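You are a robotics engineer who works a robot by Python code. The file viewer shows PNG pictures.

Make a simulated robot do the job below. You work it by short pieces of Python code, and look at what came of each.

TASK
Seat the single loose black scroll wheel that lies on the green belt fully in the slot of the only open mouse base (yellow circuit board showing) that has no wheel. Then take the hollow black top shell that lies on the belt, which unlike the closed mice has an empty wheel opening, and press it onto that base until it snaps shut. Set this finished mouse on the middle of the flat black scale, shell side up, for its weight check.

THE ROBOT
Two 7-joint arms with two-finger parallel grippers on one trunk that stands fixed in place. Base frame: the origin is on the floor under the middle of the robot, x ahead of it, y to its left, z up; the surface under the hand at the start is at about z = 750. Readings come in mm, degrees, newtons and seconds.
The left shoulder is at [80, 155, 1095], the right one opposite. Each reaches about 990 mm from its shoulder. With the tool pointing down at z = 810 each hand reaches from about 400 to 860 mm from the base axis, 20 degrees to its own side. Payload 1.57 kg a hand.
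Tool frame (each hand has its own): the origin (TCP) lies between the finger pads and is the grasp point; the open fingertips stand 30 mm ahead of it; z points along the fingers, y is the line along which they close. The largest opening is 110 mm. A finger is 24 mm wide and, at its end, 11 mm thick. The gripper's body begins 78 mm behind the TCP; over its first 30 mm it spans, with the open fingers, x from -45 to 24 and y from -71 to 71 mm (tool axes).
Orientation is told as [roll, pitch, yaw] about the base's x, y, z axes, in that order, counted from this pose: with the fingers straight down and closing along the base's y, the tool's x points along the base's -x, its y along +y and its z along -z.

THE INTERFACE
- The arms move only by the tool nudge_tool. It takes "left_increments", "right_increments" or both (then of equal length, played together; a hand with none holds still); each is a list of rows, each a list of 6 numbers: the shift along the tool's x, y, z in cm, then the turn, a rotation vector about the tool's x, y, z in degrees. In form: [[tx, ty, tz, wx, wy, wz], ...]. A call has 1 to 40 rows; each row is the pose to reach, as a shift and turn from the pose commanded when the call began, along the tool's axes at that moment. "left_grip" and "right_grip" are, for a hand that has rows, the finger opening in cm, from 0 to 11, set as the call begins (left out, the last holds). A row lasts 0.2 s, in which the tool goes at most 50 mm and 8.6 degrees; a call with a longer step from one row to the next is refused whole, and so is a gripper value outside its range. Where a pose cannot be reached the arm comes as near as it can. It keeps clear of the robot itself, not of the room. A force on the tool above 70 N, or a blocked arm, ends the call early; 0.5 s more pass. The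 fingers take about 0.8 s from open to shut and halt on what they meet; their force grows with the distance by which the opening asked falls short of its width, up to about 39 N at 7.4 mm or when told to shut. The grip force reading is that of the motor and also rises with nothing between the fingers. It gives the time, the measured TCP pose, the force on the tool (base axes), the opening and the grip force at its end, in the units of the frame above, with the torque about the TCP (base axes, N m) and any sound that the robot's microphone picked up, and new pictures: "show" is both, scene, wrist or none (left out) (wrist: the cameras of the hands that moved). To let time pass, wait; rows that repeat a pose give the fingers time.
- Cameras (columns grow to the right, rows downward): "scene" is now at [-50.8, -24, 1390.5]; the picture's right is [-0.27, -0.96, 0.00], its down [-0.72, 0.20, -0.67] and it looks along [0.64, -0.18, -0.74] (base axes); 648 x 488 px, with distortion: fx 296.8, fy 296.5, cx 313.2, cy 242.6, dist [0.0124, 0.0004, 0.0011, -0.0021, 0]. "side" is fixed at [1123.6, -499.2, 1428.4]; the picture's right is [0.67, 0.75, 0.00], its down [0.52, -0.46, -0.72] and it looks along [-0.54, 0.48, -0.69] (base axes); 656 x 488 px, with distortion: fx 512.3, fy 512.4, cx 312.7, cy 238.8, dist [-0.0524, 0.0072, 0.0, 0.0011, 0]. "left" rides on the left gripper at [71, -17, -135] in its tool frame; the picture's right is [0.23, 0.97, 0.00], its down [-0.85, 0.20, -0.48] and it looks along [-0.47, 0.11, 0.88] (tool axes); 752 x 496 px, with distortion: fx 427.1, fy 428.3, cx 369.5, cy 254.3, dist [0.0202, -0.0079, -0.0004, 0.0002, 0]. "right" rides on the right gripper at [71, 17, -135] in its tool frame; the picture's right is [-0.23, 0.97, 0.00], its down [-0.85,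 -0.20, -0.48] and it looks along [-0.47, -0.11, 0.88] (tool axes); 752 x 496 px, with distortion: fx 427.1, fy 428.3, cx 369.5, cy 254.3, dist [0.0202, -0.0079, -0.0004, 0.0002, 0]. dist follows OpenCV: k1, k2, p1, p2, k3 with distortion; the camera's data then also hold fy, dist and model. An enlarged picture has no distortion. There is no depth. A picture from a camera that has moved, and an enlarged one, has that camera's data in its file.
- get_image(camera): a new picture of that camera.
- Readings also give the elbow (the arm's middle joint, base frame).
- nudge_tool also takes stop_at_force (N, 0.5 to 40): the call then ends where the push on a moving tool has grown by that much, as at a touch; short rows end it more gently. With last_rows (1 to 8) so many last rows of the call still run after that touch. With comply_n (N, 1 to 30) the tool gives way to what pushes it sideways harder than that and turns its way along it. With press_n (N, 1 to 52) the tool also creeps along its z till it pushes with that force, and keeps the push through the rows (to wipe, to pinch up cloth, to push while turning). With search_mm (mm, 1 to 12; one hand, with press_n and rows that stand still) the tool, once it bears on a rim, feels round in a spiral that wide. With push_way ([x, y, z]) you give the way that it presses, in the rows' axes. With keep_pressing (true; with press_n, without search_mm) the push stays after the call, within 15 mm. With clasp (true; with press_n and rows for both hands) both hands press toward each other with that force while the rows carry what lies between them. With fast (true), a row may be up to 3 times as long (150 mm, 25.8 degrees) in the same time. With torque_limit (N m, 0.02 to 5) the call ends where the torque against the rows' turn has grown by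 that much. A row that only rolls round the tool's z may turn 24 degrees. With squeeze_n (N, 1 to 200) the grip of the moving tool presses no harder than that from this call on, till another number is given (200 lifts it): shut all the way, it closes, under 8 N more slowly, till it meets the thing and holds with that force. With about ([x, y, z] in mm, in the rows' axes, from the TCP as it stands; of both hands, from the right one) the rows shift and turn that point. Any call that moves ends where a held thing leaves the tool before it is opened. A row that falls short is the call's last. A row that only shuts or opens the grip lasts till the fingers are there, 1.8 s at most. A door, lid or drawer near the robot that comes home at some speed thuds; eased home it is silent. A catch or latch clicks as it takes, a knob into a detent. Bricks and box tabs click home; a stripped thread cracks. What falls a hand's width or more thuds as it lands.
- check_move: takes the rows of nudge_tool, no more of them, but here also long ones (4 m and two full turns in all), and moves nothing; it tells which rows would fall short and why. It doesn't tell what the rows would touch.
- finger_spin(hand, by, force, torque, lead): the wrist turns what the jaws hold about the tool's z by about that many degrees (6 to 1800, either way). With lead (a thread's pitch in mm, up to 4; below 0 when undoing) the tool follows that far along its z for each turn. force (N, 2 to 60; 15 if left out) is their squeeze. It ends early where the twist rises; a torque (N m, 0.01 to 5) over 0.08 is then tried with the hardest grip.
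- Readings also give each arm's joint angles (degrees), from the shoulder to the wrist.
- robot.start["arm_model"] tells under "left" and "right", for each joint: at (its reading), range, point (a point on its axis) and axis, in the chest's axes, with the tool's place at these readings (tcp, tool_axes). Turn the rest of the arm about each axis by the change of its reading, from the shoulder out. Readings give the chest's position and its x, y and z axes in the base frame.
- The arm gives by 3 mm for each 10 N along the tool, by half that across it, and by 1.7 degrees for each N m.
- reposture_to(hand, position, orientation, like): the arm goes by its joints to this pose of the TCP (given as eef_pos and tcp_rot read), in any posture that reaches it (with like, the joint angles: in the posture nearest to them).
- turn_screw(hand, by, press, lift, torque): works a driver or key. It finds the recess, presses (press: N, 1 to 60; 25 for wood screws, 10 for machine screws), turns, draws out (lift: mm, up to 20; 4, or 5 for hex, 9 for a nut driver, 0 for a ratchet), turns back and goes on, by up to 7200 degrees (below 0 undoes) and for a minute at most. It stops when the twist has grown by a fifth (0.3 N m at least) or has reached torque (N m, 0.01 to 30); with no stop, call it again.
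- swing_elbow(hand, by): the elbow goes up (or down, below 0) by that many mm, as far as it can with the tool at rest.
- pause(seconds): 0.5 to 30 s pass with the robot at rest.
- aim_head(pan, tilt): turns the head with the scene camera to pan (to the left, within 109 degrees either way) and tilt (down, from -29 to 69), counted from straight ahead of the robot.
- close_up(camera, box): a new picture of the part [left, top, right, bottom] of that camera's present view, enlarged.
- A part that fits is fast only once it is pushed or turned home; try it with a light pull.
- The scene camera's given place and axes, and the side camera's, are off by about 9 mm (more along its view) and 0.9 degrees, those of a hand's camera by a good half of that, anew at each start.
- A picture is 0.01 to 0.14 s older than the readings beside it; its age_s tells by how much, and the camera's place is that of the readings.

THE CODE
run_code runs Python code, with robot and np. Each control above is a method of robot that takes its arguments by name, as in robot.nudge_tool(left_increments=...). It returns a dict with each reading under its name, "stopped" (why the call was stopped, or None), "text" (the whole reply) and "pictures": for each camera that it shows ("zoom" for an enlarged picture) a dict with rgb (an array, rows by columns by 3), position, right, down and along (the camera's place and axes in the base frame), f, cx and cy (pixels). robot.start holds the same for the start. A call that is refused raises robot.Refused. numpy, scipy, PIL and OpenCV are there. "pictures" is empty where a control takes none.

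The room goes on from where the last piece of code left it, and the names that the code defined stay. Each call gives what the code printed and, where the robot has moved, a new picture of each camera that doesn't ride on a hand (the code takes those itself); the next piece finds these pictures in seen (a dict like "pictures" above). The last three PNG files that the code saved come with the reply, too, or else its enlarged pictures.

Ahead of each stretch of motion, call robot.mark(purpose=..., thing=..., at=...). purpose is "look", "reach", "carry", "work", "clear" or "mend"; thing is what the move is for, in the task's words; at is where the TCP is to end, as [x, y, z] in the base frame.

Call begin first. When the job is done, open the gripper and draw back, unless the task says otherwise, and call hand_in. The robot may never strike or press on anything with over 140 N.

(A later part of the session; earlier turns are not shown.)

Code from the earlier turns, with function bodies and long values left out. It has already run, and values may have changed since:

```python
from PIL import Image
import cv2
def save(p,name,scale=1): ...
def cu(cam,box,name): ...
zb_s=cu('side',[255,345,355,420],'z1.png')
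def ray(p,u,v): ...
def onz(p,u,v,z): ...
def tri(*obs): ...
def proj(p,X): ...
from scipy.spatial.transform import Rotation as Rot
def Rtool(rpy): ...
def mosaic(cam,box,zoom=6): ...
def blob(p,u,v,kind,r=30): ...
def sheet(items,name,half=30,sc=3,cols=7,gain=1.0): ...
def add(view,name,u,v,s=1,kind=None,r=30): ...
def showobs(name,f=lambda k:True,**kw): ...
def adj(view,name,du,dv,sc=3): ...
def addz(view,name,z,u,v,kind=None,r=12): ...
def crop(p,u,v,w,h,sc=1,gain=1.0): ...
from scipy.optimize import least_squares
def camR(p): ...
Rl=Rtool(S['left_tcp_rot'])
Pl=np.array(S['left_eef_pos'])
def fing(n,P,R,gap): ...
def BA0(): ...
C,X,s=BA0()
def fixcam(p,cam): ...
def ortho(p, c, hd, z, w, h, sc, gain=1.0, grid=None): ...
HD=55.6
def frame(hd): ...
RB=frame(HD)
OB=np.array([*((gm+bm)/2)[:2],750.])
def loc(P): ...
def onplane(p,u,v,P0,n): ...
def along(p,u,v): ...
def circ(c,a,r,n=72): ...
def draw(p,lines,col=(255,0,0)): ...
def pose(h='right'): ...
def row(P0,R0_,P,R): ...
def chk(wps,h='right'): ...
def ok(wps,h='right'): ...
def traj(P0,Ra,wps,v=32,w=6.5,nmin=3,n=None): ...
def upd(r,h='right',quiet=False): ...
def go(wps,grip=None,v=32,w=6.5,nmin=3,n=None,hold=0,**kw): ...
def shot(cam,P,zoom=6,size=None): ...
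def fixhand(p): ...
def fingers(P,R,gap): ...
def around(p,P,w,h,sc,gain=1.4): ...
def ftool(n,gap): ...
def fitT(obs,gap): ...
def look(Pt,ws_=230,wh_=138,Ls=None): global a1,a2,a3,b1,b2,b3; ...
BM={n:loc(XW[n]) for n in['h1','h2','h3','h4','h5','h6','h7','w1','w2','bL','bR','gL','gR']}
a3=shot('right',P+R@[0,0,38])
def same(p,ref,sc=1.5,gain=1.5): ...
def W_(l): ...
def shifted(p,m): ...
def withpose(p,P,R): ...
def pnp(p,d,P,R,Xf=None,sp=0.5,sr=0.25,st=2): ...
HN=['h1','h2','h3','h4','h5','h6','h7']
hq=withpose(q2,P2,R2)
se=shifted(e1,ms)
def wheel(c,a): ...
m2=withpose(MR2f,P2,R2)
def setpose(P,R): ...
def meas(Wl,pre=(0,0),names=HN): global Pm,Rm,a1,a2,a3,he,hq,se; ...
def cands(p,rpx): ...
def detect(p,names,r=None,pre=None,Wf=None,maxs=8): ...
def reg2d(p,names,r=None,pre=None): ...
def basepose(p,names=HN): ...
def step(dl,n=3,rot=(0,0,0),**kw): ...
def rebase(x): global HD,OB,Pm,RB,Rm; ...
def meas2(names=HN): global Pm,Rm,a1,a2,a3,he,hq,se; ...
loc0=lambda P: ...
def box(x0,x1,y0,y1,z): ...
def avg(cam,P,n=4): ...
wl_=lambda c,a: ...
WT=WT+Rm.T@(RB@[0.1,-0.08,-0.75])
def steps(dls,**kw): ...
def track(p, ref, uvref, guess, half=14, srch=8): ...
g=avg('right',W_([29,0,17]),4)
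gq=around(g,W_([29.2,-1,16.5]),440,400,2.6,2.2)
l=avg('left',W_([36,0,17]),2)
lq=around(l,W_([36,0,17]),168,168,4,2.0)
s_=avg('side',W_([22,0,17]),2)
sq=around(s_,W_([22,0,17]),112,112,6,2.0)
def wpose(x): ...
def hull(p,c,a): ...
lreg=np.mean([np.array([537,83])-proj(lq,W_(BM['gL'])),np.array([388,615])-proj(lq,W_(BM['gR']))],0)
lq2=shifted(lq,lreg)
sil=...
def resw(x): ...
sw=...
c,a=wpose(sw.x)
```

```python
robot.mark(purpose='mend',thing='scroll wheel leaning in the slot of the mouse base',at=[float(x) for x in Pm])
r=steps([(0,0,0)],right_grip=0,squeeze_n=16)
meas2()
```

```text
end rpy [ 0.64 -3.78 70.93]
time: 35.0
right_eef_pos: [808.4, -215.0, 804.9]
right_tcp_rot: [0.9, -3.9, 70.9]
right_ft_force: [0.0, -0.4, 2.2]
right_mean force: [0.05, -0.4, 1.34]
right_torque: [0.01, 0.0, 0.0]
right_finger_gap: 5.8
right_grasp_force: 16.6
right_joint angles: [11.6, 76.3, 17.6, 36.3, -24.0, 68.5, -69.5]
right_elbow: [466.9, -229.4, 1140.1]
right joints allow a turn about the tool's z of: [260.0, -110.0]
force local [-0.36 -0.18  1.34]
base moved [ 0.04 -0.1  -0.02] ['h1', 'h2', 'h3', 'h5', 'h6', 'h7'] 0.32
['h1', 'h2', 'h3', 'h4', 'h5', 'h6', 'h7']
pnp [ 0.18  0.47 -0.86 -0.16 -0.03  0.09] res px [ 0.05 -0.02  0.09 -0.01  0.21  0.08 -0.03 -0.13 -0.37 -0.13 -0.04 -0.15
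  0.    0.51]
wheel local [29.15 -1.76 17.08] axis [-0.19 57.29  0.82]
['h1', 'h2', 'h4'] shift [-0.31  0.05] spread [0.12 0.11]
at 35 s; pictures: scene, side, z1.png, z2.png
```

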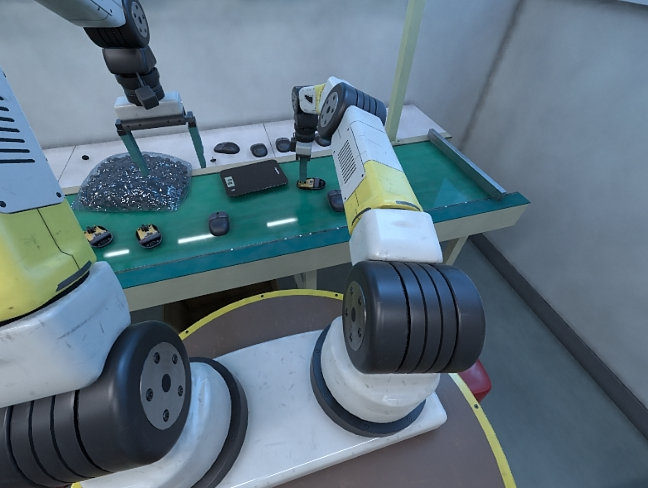

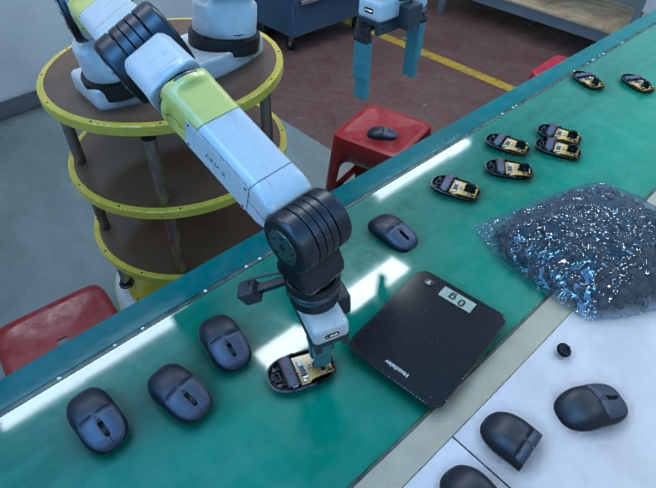

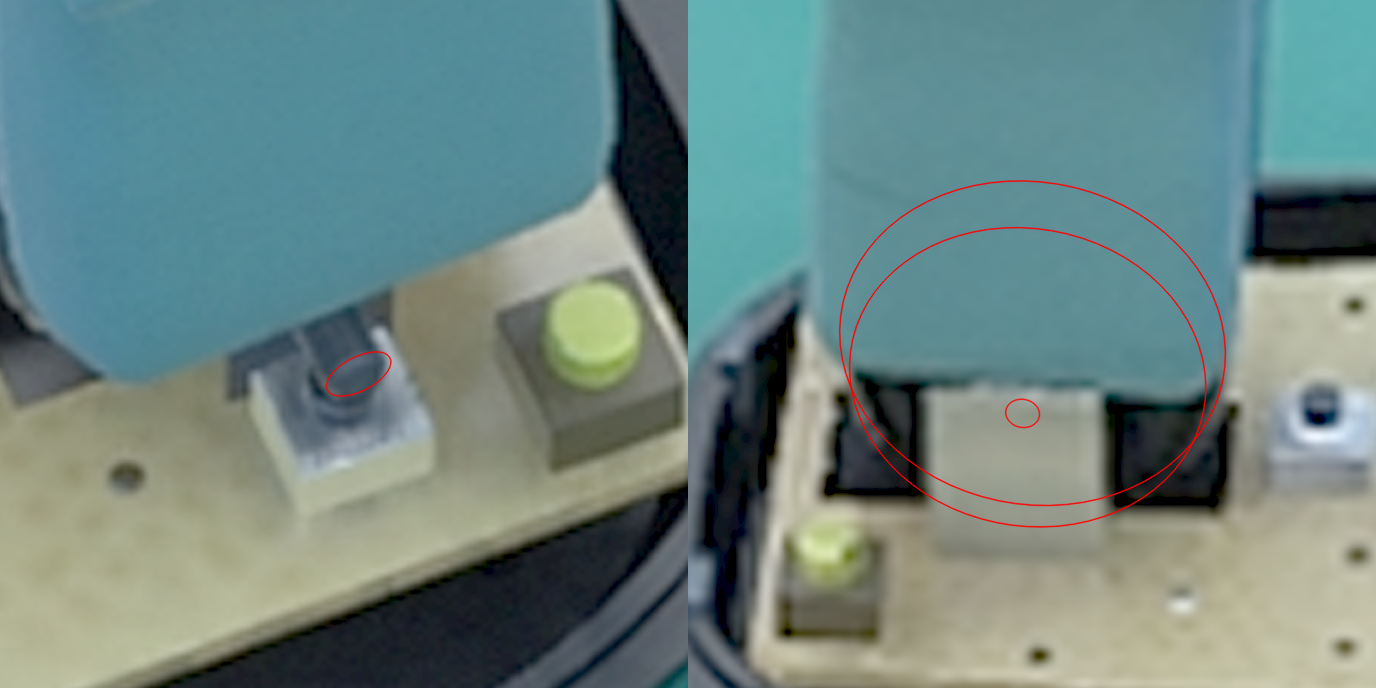

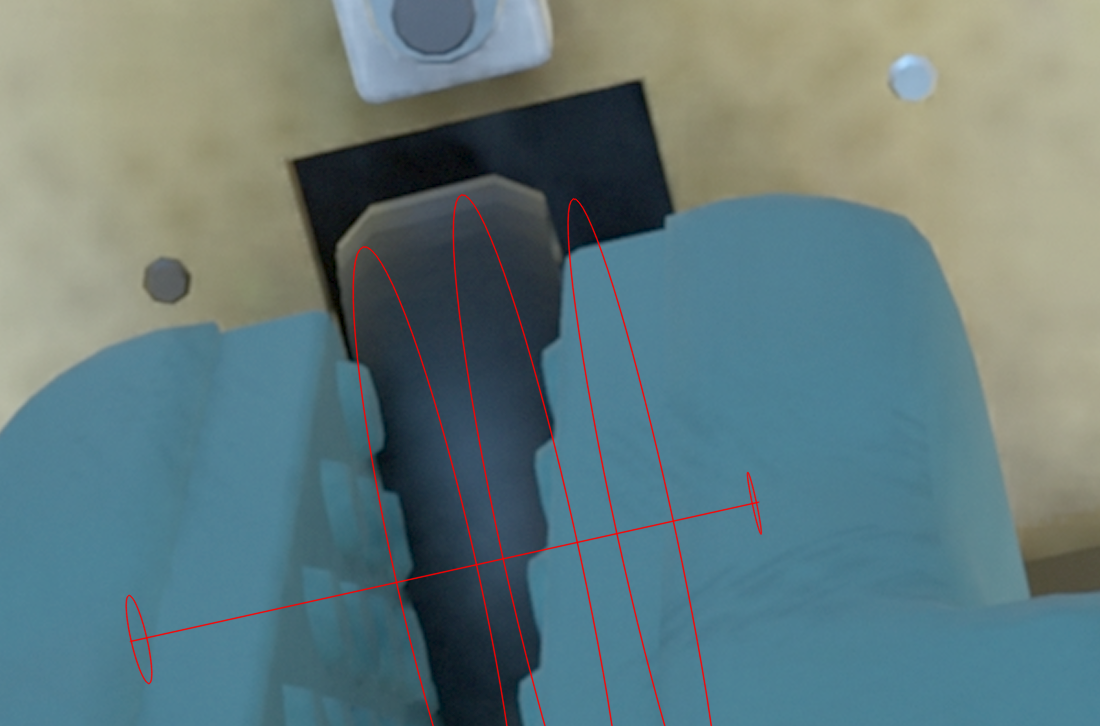

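```python
WT_old=WT.copy()
WT=WT+Rm.T@(RB@[0,-0.45,-0.25])
robot.mark(purpose='work',thing='seat the scroll wheel in the slot of the mouse base',at=[float(x) for x in Pm+RB@[0,4.6,1.0]])
r=steps([(0,0.3,0.6,0),(0,0.9,1.05,0),(0,1.6,1.2,0.3),(0,2.4,1.32,0.7),(0,3.2,1.44,1.0),(0,4.0,1.54,1.3),(0,4.6,1.6,1.5)])
meas2()
```

```text
end rpy [ 0.82 -3.75 72.49]
time: 36.7
right_eef_pos: [804.7, -214.5, 806.3]
right_tcp_rot: [0.7, -3.5, 72.2]
right_ft_force: [-0.4, -0.4, -0.1]
right_torque: [-0.02, 0.0, 0.0]
right_finger_gap: 5.8
right_grasp_force: 17.1
right_joint angles: [12.0, 74.7, 17.5, 39.7, -24.4, 66.9, -70.0]
right_elbow: [461.7, -230.7, 1153.0]
right joints allow a turn about the tool's z of: [260.0, -110.0]
force local [-0.51  0.25 -0.1 ]
base moved [-1.58  2.47  2.01] ['h1', 'h2', 'h3'] 0.28
['h1', 'h2', 'h3', 'h4', 'h5', 'h6', 'h7']
pnp [-0.51  0.24 -1.06 -0.09 -0.03  0.09] res px [ 0.05 -0.09 -0.07  0.05  0.34  0.01  0.   -0.05 -0.29 -0.19 -0.08 -0.04
  0.06  0.37]
wheel local [29.3  -1.54 18.01] axis [ 0.54 57.29  0.64]
['h1', 'h2', 'h4'] shift [-0.37 -0.04] spread [0.25 0.09]
at 37 s; pictures: scene, side, z1.png, z2.png
```

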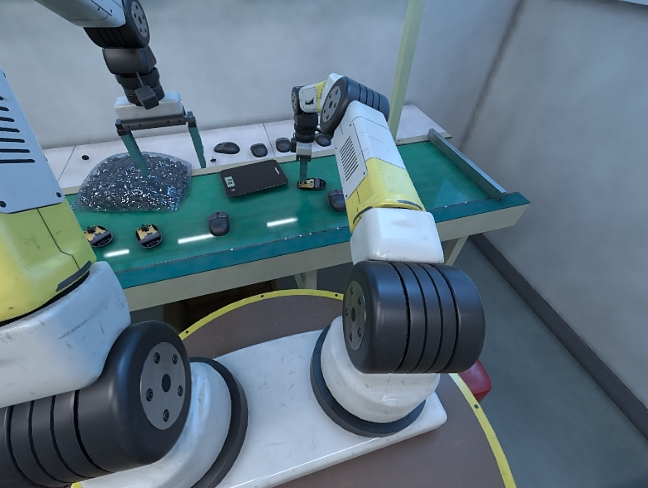

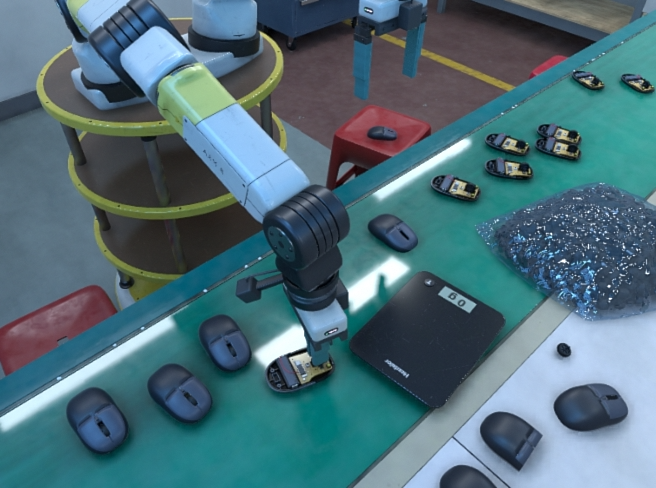

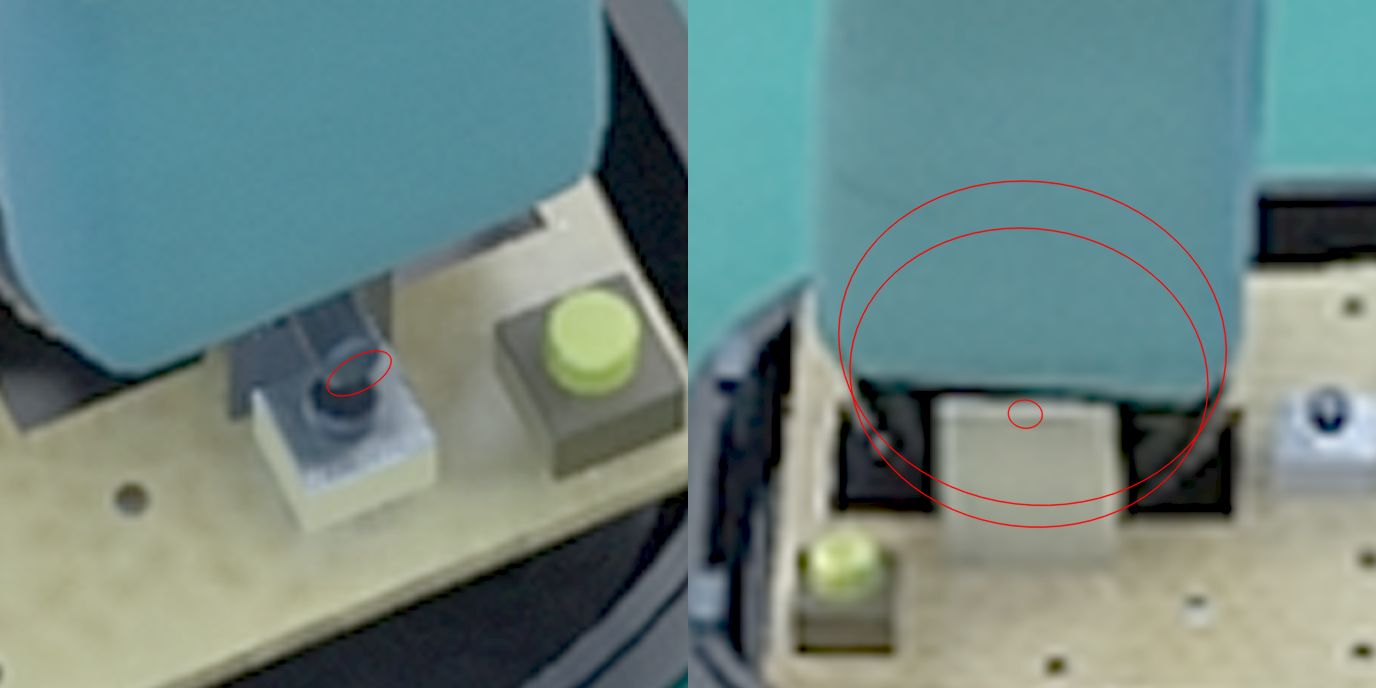

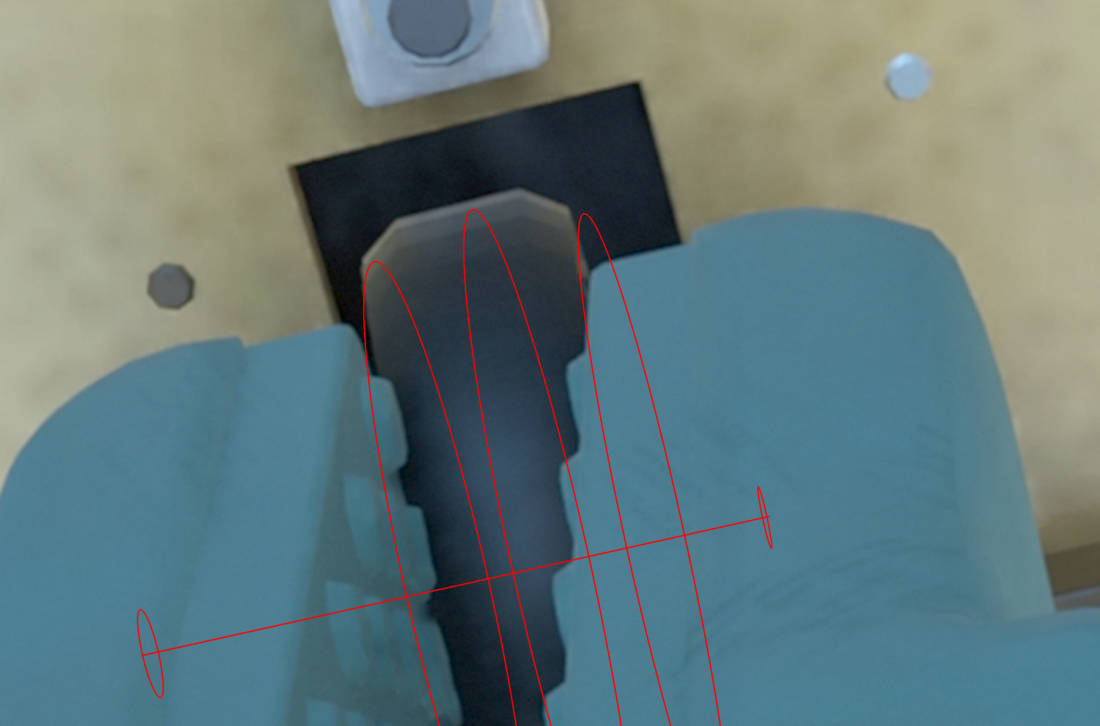

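```python
zsf=fixcam(zb_s,'side')
print(loc0(tri((zsf,258,296),(m2,318/.9,345/.9))[0]),loc0(tri((zsf,200,130),(m2,872/.9,62/.9))[0]))
print(OB,HD)
AL=(0,-60,-15);RL=Rtool(AL)
edge=W_([-18.5,9,18.5]);TL=edge-RL@[12,0,30];preL=TL+[0,0,9]-RL[:,2]*8
print(TL,preL)
def gorows(h,wps,**kw):
    P0,Ra=pose(h);return [[float(x) for x in row(P0,Ra,P,R)] for P,R in traj(P0,Ra,wps,**kw)]
wpsL=[((605,10,960),(0,-25,-8)),((665,-195,852),(0,-56,-15)),(preL,AL)]
rowsL=gorows('left',wpsL,v=30);print(len(rowsL));print(robot.check_move(left_increments=rowsL)['text'])
# rough clearance between the two grippers
def cloud(P,R,gap):
    pts=[]
    def bx(x0,x1,y0,y1,z0,z1):
        g=np.mgrid[x0:x1:complex(max(2,(x1-x0)//6)),y0:y1:complex(max(2,(y1-y0)//6)),z0:z1:complex(max(2,(z1-z0)//6))].reshape(3,-1).T;pts.append(g)
    bx(-12,12,-gap/2-15,gap/2+15,-78,30);bx(-24,24,-71,71,-140,-78);bx(-45,-24,-22,22,-135,-78);bx(24,92,-40,40,-175,-118);bx(-45,45,-45,45,-290,-140)
    return P+np.vstack(pts)@R.T
from scipy.spatial import cKDTree
T_=cKDTree(cloud(Pm,Rm,6))
for P,R in traj(*pose('left'),wpsL+[(TL,AL)],v=30)[6:]:
    cl=cloud(P,R,0);print(P,round(T_.query(cl)[0].min(),1),cl[cl[:,2].argmin()])
```

```text
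[-15.91 -21.61  16.41] [-25.13  22.07  17.07]
[ 794.7  -239.98  750.  ] 72.86612851975043
[ 761.35 -249.84  793.89] [ 754.66 -248.04  806.89]
26
every row is in reach
[598.23  56.89 990.15] 239.7 [595.92  71.94 957.94]
[601.    36.73 976.78] 230.5 [601.37  51.62 944.42]
[604.24  14.95 963.02] 210.6 [607.47  29.61 930.72]
[607.97  -8.69 949.16] 187.5 [613.55   5.54 916.99]
[612.5  -34.76 935.27] 162.9 [620.31 -21.04 903.34]
[617.92 -62.38 921.49] 137.8 [627.99 -49.21 889.97]
[624.3  -90.48 907.96] 113.9 [636.63 -77.89 877.  ]
[ 631.67 -117.93  894.77] 93.4 [ 646.2  -105.95  864.53]
[ 640.02 -143.63  882.01] 77.8 [ 656.66 -132.27  852.63]
[ 649.27 -166.59  869.76] 64.5 [ 667.9  -155.85  841.36]
[ 659.28 -186.04  858.09] 54.9 [ 679.76 -175.93  830.76]
[ 670.89 -201.89  847.37] 50.8 [ 684.74 -221.13  820.78]
[ 689.05 -216.2   838.92] 45.9 [ 703.28 -235.54  812.6 ]
[ 709.54 -228.3   831.53] 39.1 [ 724.12 -247.73  805.48]
[ 728.15 -237.49  824.23] 22.9 [ 743.04 -257.01  798.41]
[ 742.58 -243.68  816.75] 17.8 [ 757.72 -263.27  791.13]
[ 752.2  -247.24  809.43] 15.5 [ 767.55 -266.89  783.99]
[ 757.64 -248.93  802.23] 10.1 [ 773.05 -268.59  776.83]
[ 760.42 -249.64  796.03] 11.0 [ 775.84 -269.3   770.64]
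[ 761.35 -249.84  793.89] 12.2 [ 776.77 -269.5   768.5 ]
at 37 s; pictures: scene, side
```

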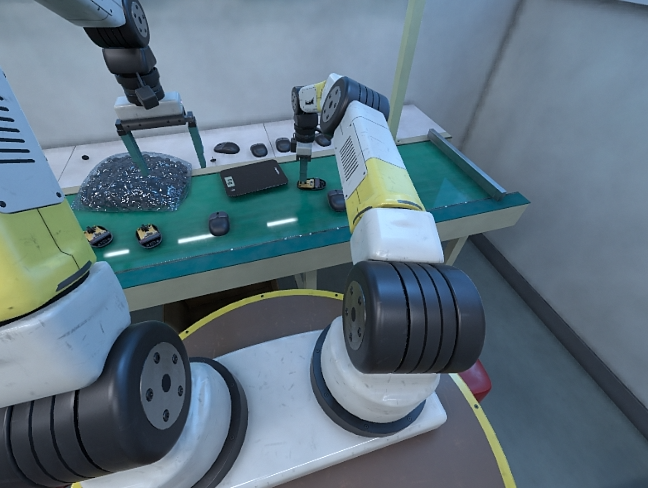

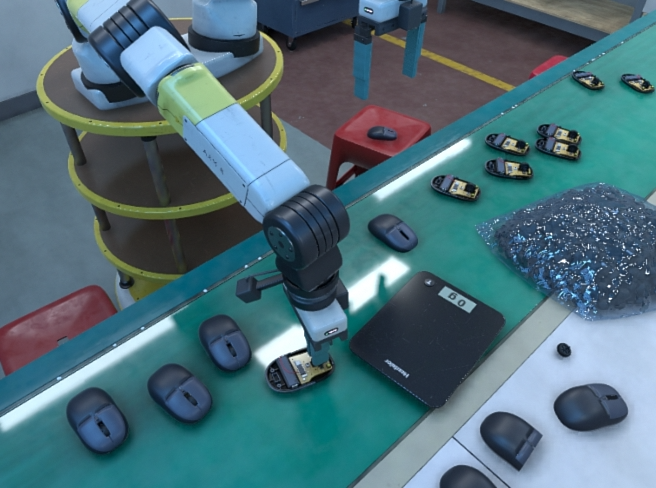

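```python
AL=(0,-61,-13);RL=Rtool(AL)
edge=W_([-20.5,11,16.7]);TL=edge-RL@[12,0,30];preL=TL+[0,0,7]-RL[:,2]*10
wpsL=[((605,10,960),(0,-25,-7)),((665,-198,848),(0,-57,-13)),(preL,AL)]
print(min(T_.query(cloud(P,R,0))[0].min() for P,R in traj(*pose('left'),wpsL+[(TL,AL)],v=15)))
rowsL=gorows('left',wpsL,v=30);ck=robot.check_move(left_increments=rowsL)['text'];print(ck)
if 'every row' in ck:
    robot.mark(purpose='reach',thing='open mouse base, to hold it still',at=[float(x) for x in TL])
    r=robot.nudge_tool(left_increments=rowsL,left_grip=0.3);upd(r,'left')
    P,R=pose('left')
    a1=shot('side',edge,zoom=4);a2=shot('scene',edge);a4=robot.get_image(camera='left')['pictures']['left']
    Ls=fingers(P,R,3)
    f1=around(a1,edge,276,276,2.5);f2=around(a2,edge,230,230,3)
    Image.fromarray(np.hstack([draw(f1,Ls)['rgb'],draw(f2,Ls)['rgb']])).save('z1.png');save(a4,'z2.png')
    setpose(Pm,Rm);f3=shot('right',W_([-10,10,17]),zoom=3);save(draw(crop(f3,376,248,752,496,1.4,1.3),Ls),'z3.png')
```

```text
16.407872205309175
every row is in reach
time: 44.3
left_eef_pos: [750.1, -247.7, 804.1]
left_tcp_rot: [0.4, -61.0, -13.2]
left_ft_force: [-0.6, -0.2, 0.6]
left_torque: [0.0, 0.01, 0.01]
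left_finger_gap: 3.6
left_grasp_force: 0.0
left_joint angles: [-37.5, 73.0, -3.4, 83.4, 39.0, -38.1, -24.6]
left_elbow: [386.3, -62.9, 1210.1]
right_eef_pos: [803.1, -214.9, 805.1]
right_tcp_rot: [0.7, -3.5, 72.2]
right_ft_force: [-0.9, -0.3, -0.2]
right_torque: [0.02, 0.03, -0.03]
right_finger_gap: 6.0
right_grasp_force: 16.5
right_joint angles: [11.9, 74.6, 17.5, 39.7, -24.4, 66.9, -70.0]
right_elbow: [461.0, -233.3, 1153.5]
left joints allow a turn about the tool's z of: [0.0, -280.0]
at 44 s; pictures: scene, side, z1.png, z2.png, z3.png
```

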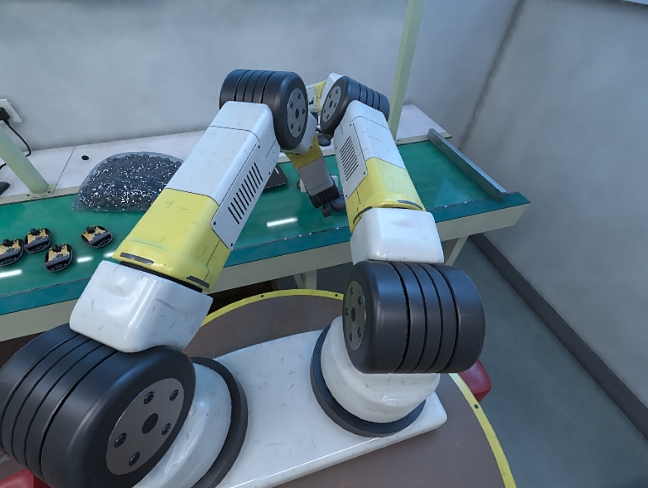

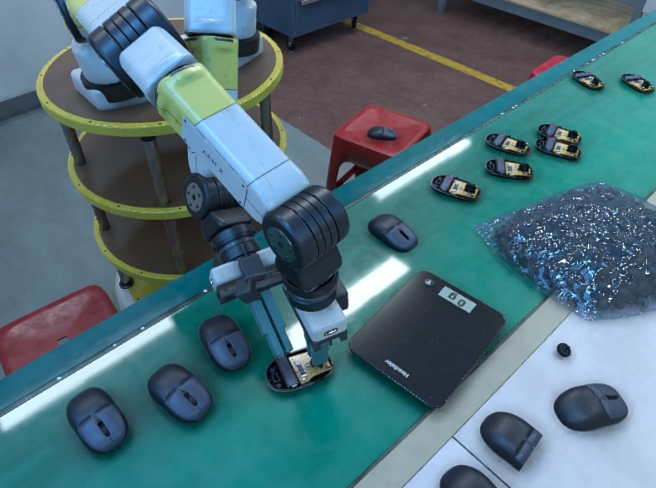

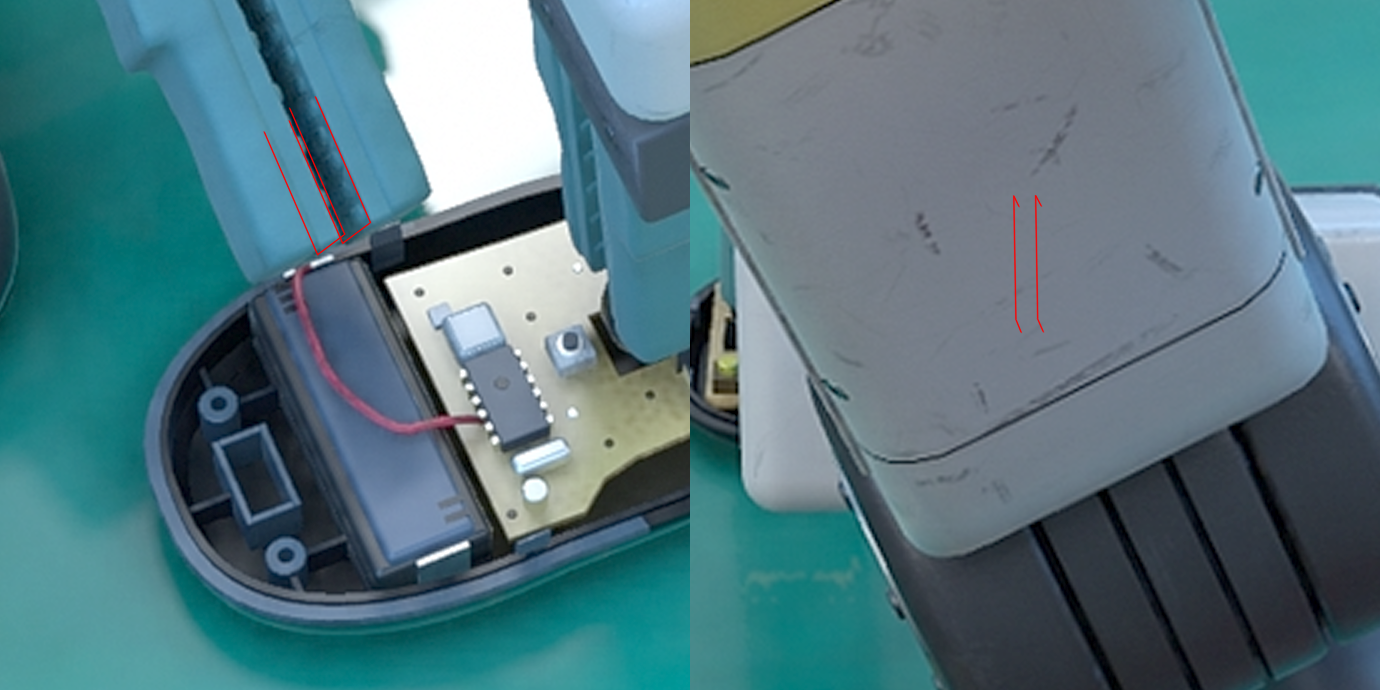

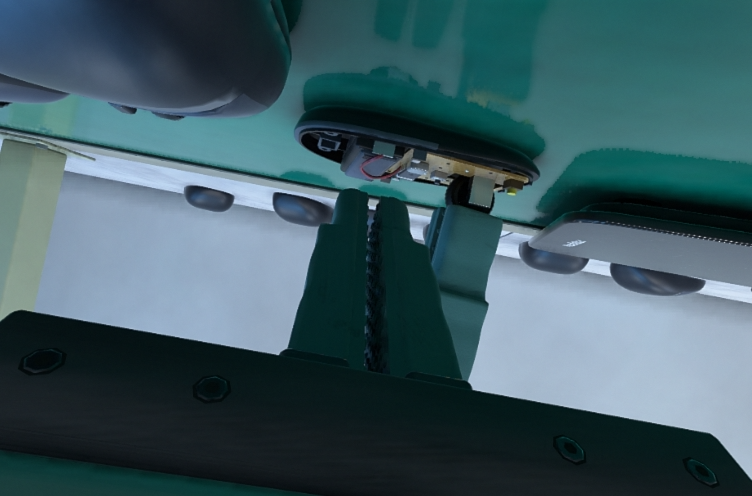

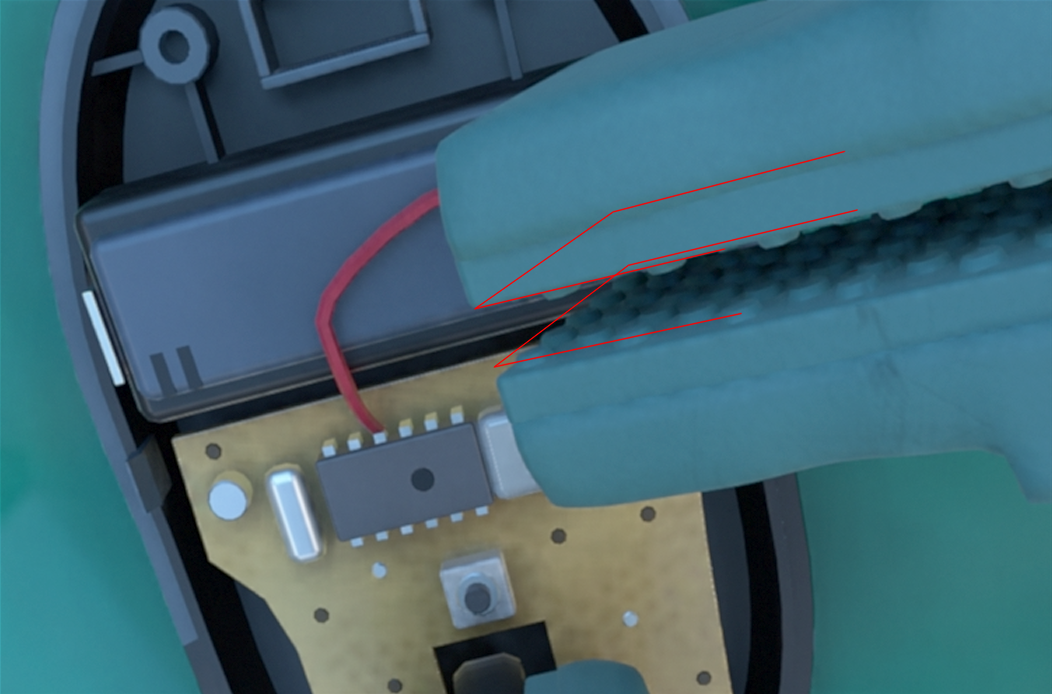

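```python
robot.mark(purpose='work',thing='hold the open mouse base still',at=[float(x) for x in TL])
rowsL=gorows('left',[(TL+[0,0,2.0],AL)],v=6)
r=robot.nudge_tool(left_increments=rowsL);upd(r,'left',quiet=True);print(r['left_eef_pos'],r['left_ft_force'],r['stopped'])
P,R=pose('left')
r=robot.nudge_tool(left_increments=[[0]*6]*4,press_n=14,push_way=[float(x) for x in R.T@[0,0,-1]],keep_pressing=True);upd(r,'left')
def meas3(names=HN):
    global Pm,Rm,a1,a3,a4,se,le,hq
    rd=pose()
    a1=shot('side',W_([20,0,15]));rebase(basepose(a1));setpose(*rd)
    a3=shot('right',W_([16,0,10]),zoom=3)
    d=detect(a3,names);print(list(d));Pm,Rm=pnp(a3,d,*rd,sp=0.4)
    c=Pm+Rm@WT;print('wheel local',loc(c),'axis',np.degrees(RB.T@Rm[:,1]));setpose(Pm,Rm)
    Ls=wheel(c,Rm[:,1])
    se=around(a1,c-Rm[:,1]*12,114.7,114.7,6,1.8)
    a4=robot.close_up(camera='left',box=[412,178,537,261])['pictures']['zoom'];le=crop(a4,376,248,491.5,491.5,1.4,1.9)
    Image.fromarray(np.hstack([draw(se,Ls[3:4])['rgb'],le['rgb'][::-1,::-1]])).save('z1.png')
    hq=shot('right',W_([23,0,17]));hq=around(hq,W_([23,0,17]),500,330,2.2,1.6);save(draw(hq,Ls),'z2.png')
meas3()
```

```text
[758.1, -253.4, 794.8] [0.4, -0.1, 0.7] None
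time: 46.5
left_eef_pos: [755.3, -252.0, 791.9]
left_tcp_rot: [-0.5, -61.8, -13.0]
left_ft_force: [-8.7, 3.4, 14.9]
left_mean force: [-3.58, 1.19, 11.07]
left_still pressing with: 14
left_torque: [-0.03, -0.12, -0.01]
left_finger_gap: 3.4
left_grasp_force: 0.1
left_joint angles: [-36.8, 75.5, -3.0, 80.6, 37.2, -38.4, -23.6]
left_elbow: [395.5, -64.8, 1190.8]
right_eef_pos: [803.0, -214.9, 805.2]
right_tcp_rot: [0.7, -3.6, 72.4]
right_ft_force: [1.8, -0.5, -0.2]
right_mean force: [0.78, -0.25, -0.06]
right_torque: [-0.04, -0.04, 0.01]
right_finger_gap: 6.0
right_grasp_force: 16.6
right_joint angles: [11.9, 74.9, 17.5, 39.3, -24.4, 67.0, -70.1]
right_elbow: [461.8, -235.5, 1147.3]
left joints allow a turn about the tool's z of: [0.0, -270.0]
base moved [-0.64 -0.76  1.59] ['h2', 'h3', 'h5', 'h6'] 0.37
['h2', 'h3', 'h4', 'h5', 'h6', 'h7']
pnp [ 1.01  0.08 -0.07 -0.15 -0.03  0.07] res px [ 0.03 -0.03  0.37  0.19  0.05 -0.17 -0.4  -0.12 -0.15 -0.18  0.05  0.38]
wheel local [29.35 -1.6  17.91] axis [ 1.94 57.26  0.62]
at 46 s; pictures: scene, side, z1.png, z2.png
```

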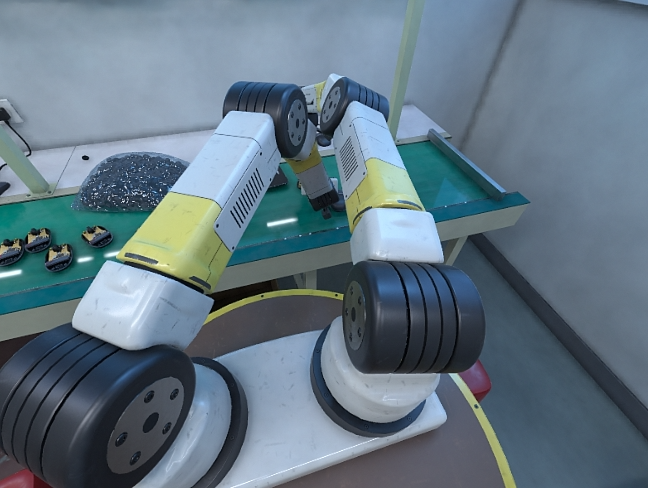

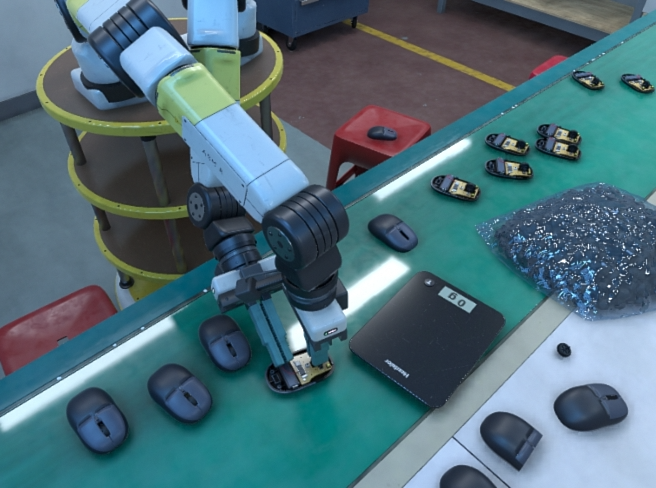

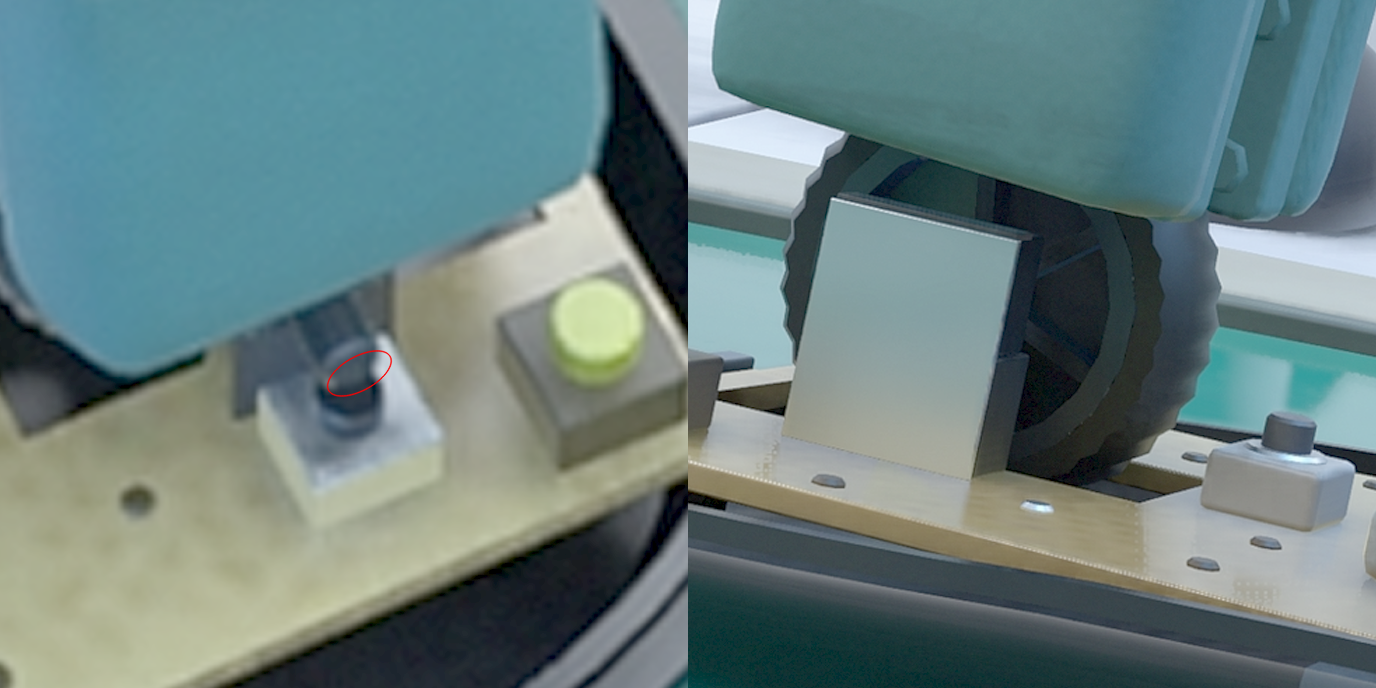

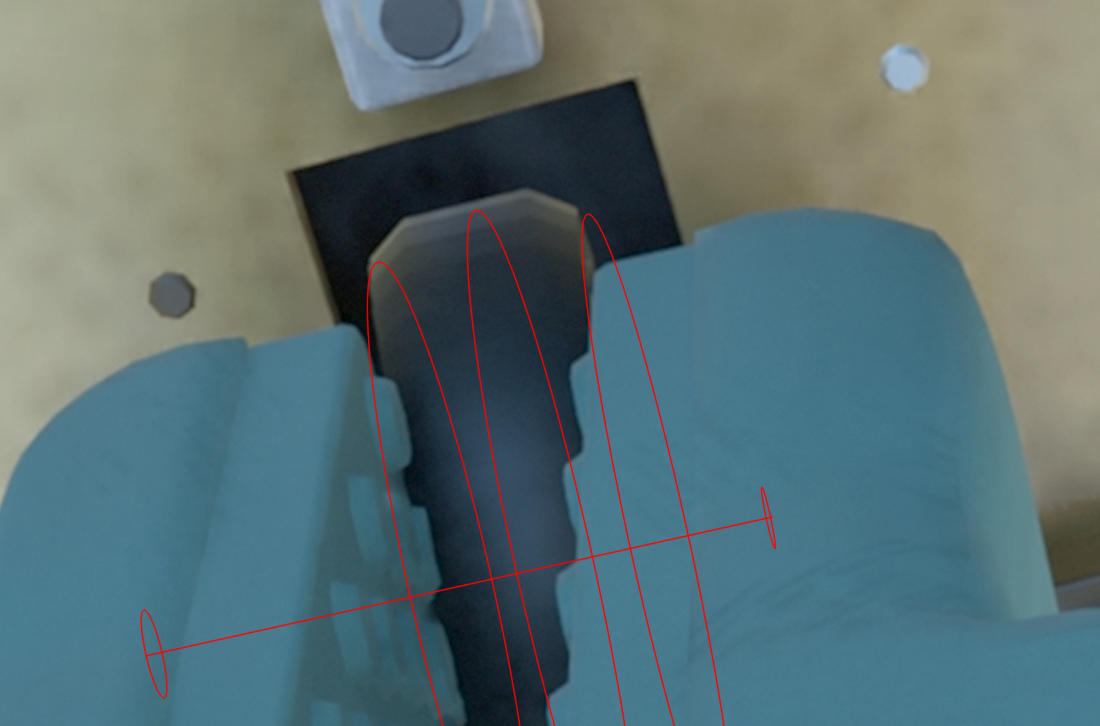

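```python
HEL_t=Rl.T@(C['L0']['position']-Pl);HEL_R=Rl.T@camR(C['L0'])
def leftcam(p,x=np.zeros(6)):
    P,R=pose('left');R=Rot.from_rotvec(np.radians(x[3:])).as_matrix()@R;M=R@HEL_R;q=dict(p);q.update(position=P+x[:3]+R@HEL_t,right=M[:,0],down=M[:,1],along=M[:,2]);return q
fl=lambda u,v:np.array([687-(u-688),687-v],float)
ob=[((34.1,9.5,21.85),fl(831,197)),((24.26,9.5,21.85),fl(1021,240)),((34.1,9.5,9.83),fl(783,437)),((24.26,9.5,9.83),fl(972,479)),(BM['h4'],fl(828,481)),(BM['w1'],fl(1036,507)),(BM['h2'],fl(1203,563)),(BM['h3'],fl(1265,543)),(BM['h5'],fl(1196,457))]
sl_=least_squares(lambda x:np.r_[np.concatenate([(proj(leftcam(le,x),W_(a))-b)/2 for a,b in ob]),x[:3]/3,x[3:]/.5],np.zeros(6));print(sl_.x,sl_.fun*2)
lc=leftcam(le,sl_.x);print('cam local',loc(lc['position']))
ring=[fl(*q) for q in[(1134,300),(1115,380),(1060,445),(1020,458),(1118,222),(880,145),(848,188)]]
Q=np.array([loc(onplane(lc,*q,W_([0,1.9,0]),RB[:,1])) for q in ring])
sc_=least_squares(lambda x:np.hypot(Q[:,0]-x[0],Q[:,2]-x[1])-x[2],[29,17,8.9]);print('ring',sc_.x,sc_.fun)
print('step',loc(onplane(lc,*fl(1026,353),W_([0,5.03,0]),RB[:,1])),'finger bottom',loc(onplane(lc,*fl(1000,179),W_([0,9,0]),RB[:,1])))
c=W_([sc_.x[0],-1.55,sc_.x[1]])
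q=draw(lc,wl_(c,RB[:,1])+[box(24.3,34.1,5,9.5,21.8),box(24.3,34.1,5,9.5,15.5)]+fingers(Pm,Rm,6.3));Image.fromarray(q['rgb'][::-1,::-1]).save('z1.png')
```

```text
[ 1.27 -0.33 -0.42  0.34 -0.03  0.16] [-2.1  -0.99  3.44  0.49 -1.04  2.47  3.94  1.04 -1.86 -0.75  1.05 -0.46
 -1.74 -0.6  -1.1  -0.23 -0.48 -0.98  0.85 -0.22 -0.28  1.36 -0.1   0.62]
cam local [-42.43 178.86  40.53]
ring [29.18 17.65  8.91] [-0.06  0.04  0.18 -0.13 -0.08  0.29 -0.25]
step [24.36  5.03 15.85] finger bottom [25.99  9.   24.53]
at 46 s; pictures: z1.png
```

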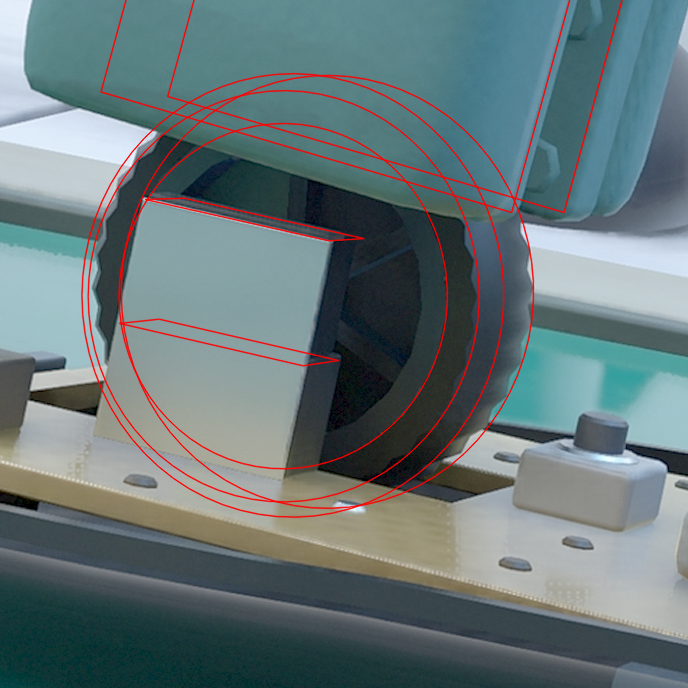

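```python
robot.mark(purpose='work',thing='seat the scroll wheel in the slot of the mouse base',at=[float(x) for x in Pm+RB@[0,1.8,-0.4]])
r=steps([(-0.05,0,-0.25,.9),(-0.1,0.4,-0.45,1.7),(-0.1,1.0,-0.5,1.9),(-0.1,1.7,-0.5,1.9),(-0.1,2.4,-0.5,1.9),(-0.1,2.9,-0.5,1.9)],stop_at_force=8)
print([l for l in r['text'].split('\n') if l.startswith('left')])
meas3()
```

```text
end rpy [ 0.62 -3.47 74.37]
time: 47.9
right_eef_pos: [802.7, -214.8, 804.6]
right_tcp_rot: [0.4, -3.5, 74.3]
right_ft_force: [3.3, -1.5, 0.3]
right_torque: [-0.08, -0.14, 0.02]
right_finger_gap: 6.0
right_grasp_force: 16.1
right_joint angles: [12.0, 74.6, 17.7, 40.0, -24.8, 66.7, -71.7]
right_elbow: [460.5, -232.7, 1151.3]
right joints allow a turn about the tool's z of: [20.0, -110.0]
force local [-0.56 -3.58  0.3 ]
['left_eef_pos: [755.1, -252.7, 792.1]', 'left_tcp_rot: [-0.5, -61.5, -12.9]', 'left_ft_force: [-7.1, 2.7, 13.1]', 'left_still pressing with: 14', 'left_torque: [-0.02, -0.07, -0.01]', 'left_finger_gap: 3.4', 'left_grasp_force: 0.0', 'left_joint angles: [-36.9, 75.3, -3.1, 80.7, 37.6, -38.1, -23.9]', 'left_elbow: [394.4, -65.3, 1190.8]']
base moved [ 0.1  -0.71  1.37] ['h1', 'h2', 'h3', 'h5', 'h6'] 0.4
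['h2', 'h3', 'h4', 'h5', 'h6', 'h7']
pnp [ 0.87  0.21  0.29 -0.13 -0.01  0.13] res px [ 0.    0.01  0.27  0.07  0.06 -0.06 -0.18 -0.15 -0.08 -0.21 -0.05  0.42]
wheel local [29.28 -1.21 17.66] axis [ 1.38 57.28  0.35]
at 48 s; pictures: scene, side, z1.png, z2.png
```

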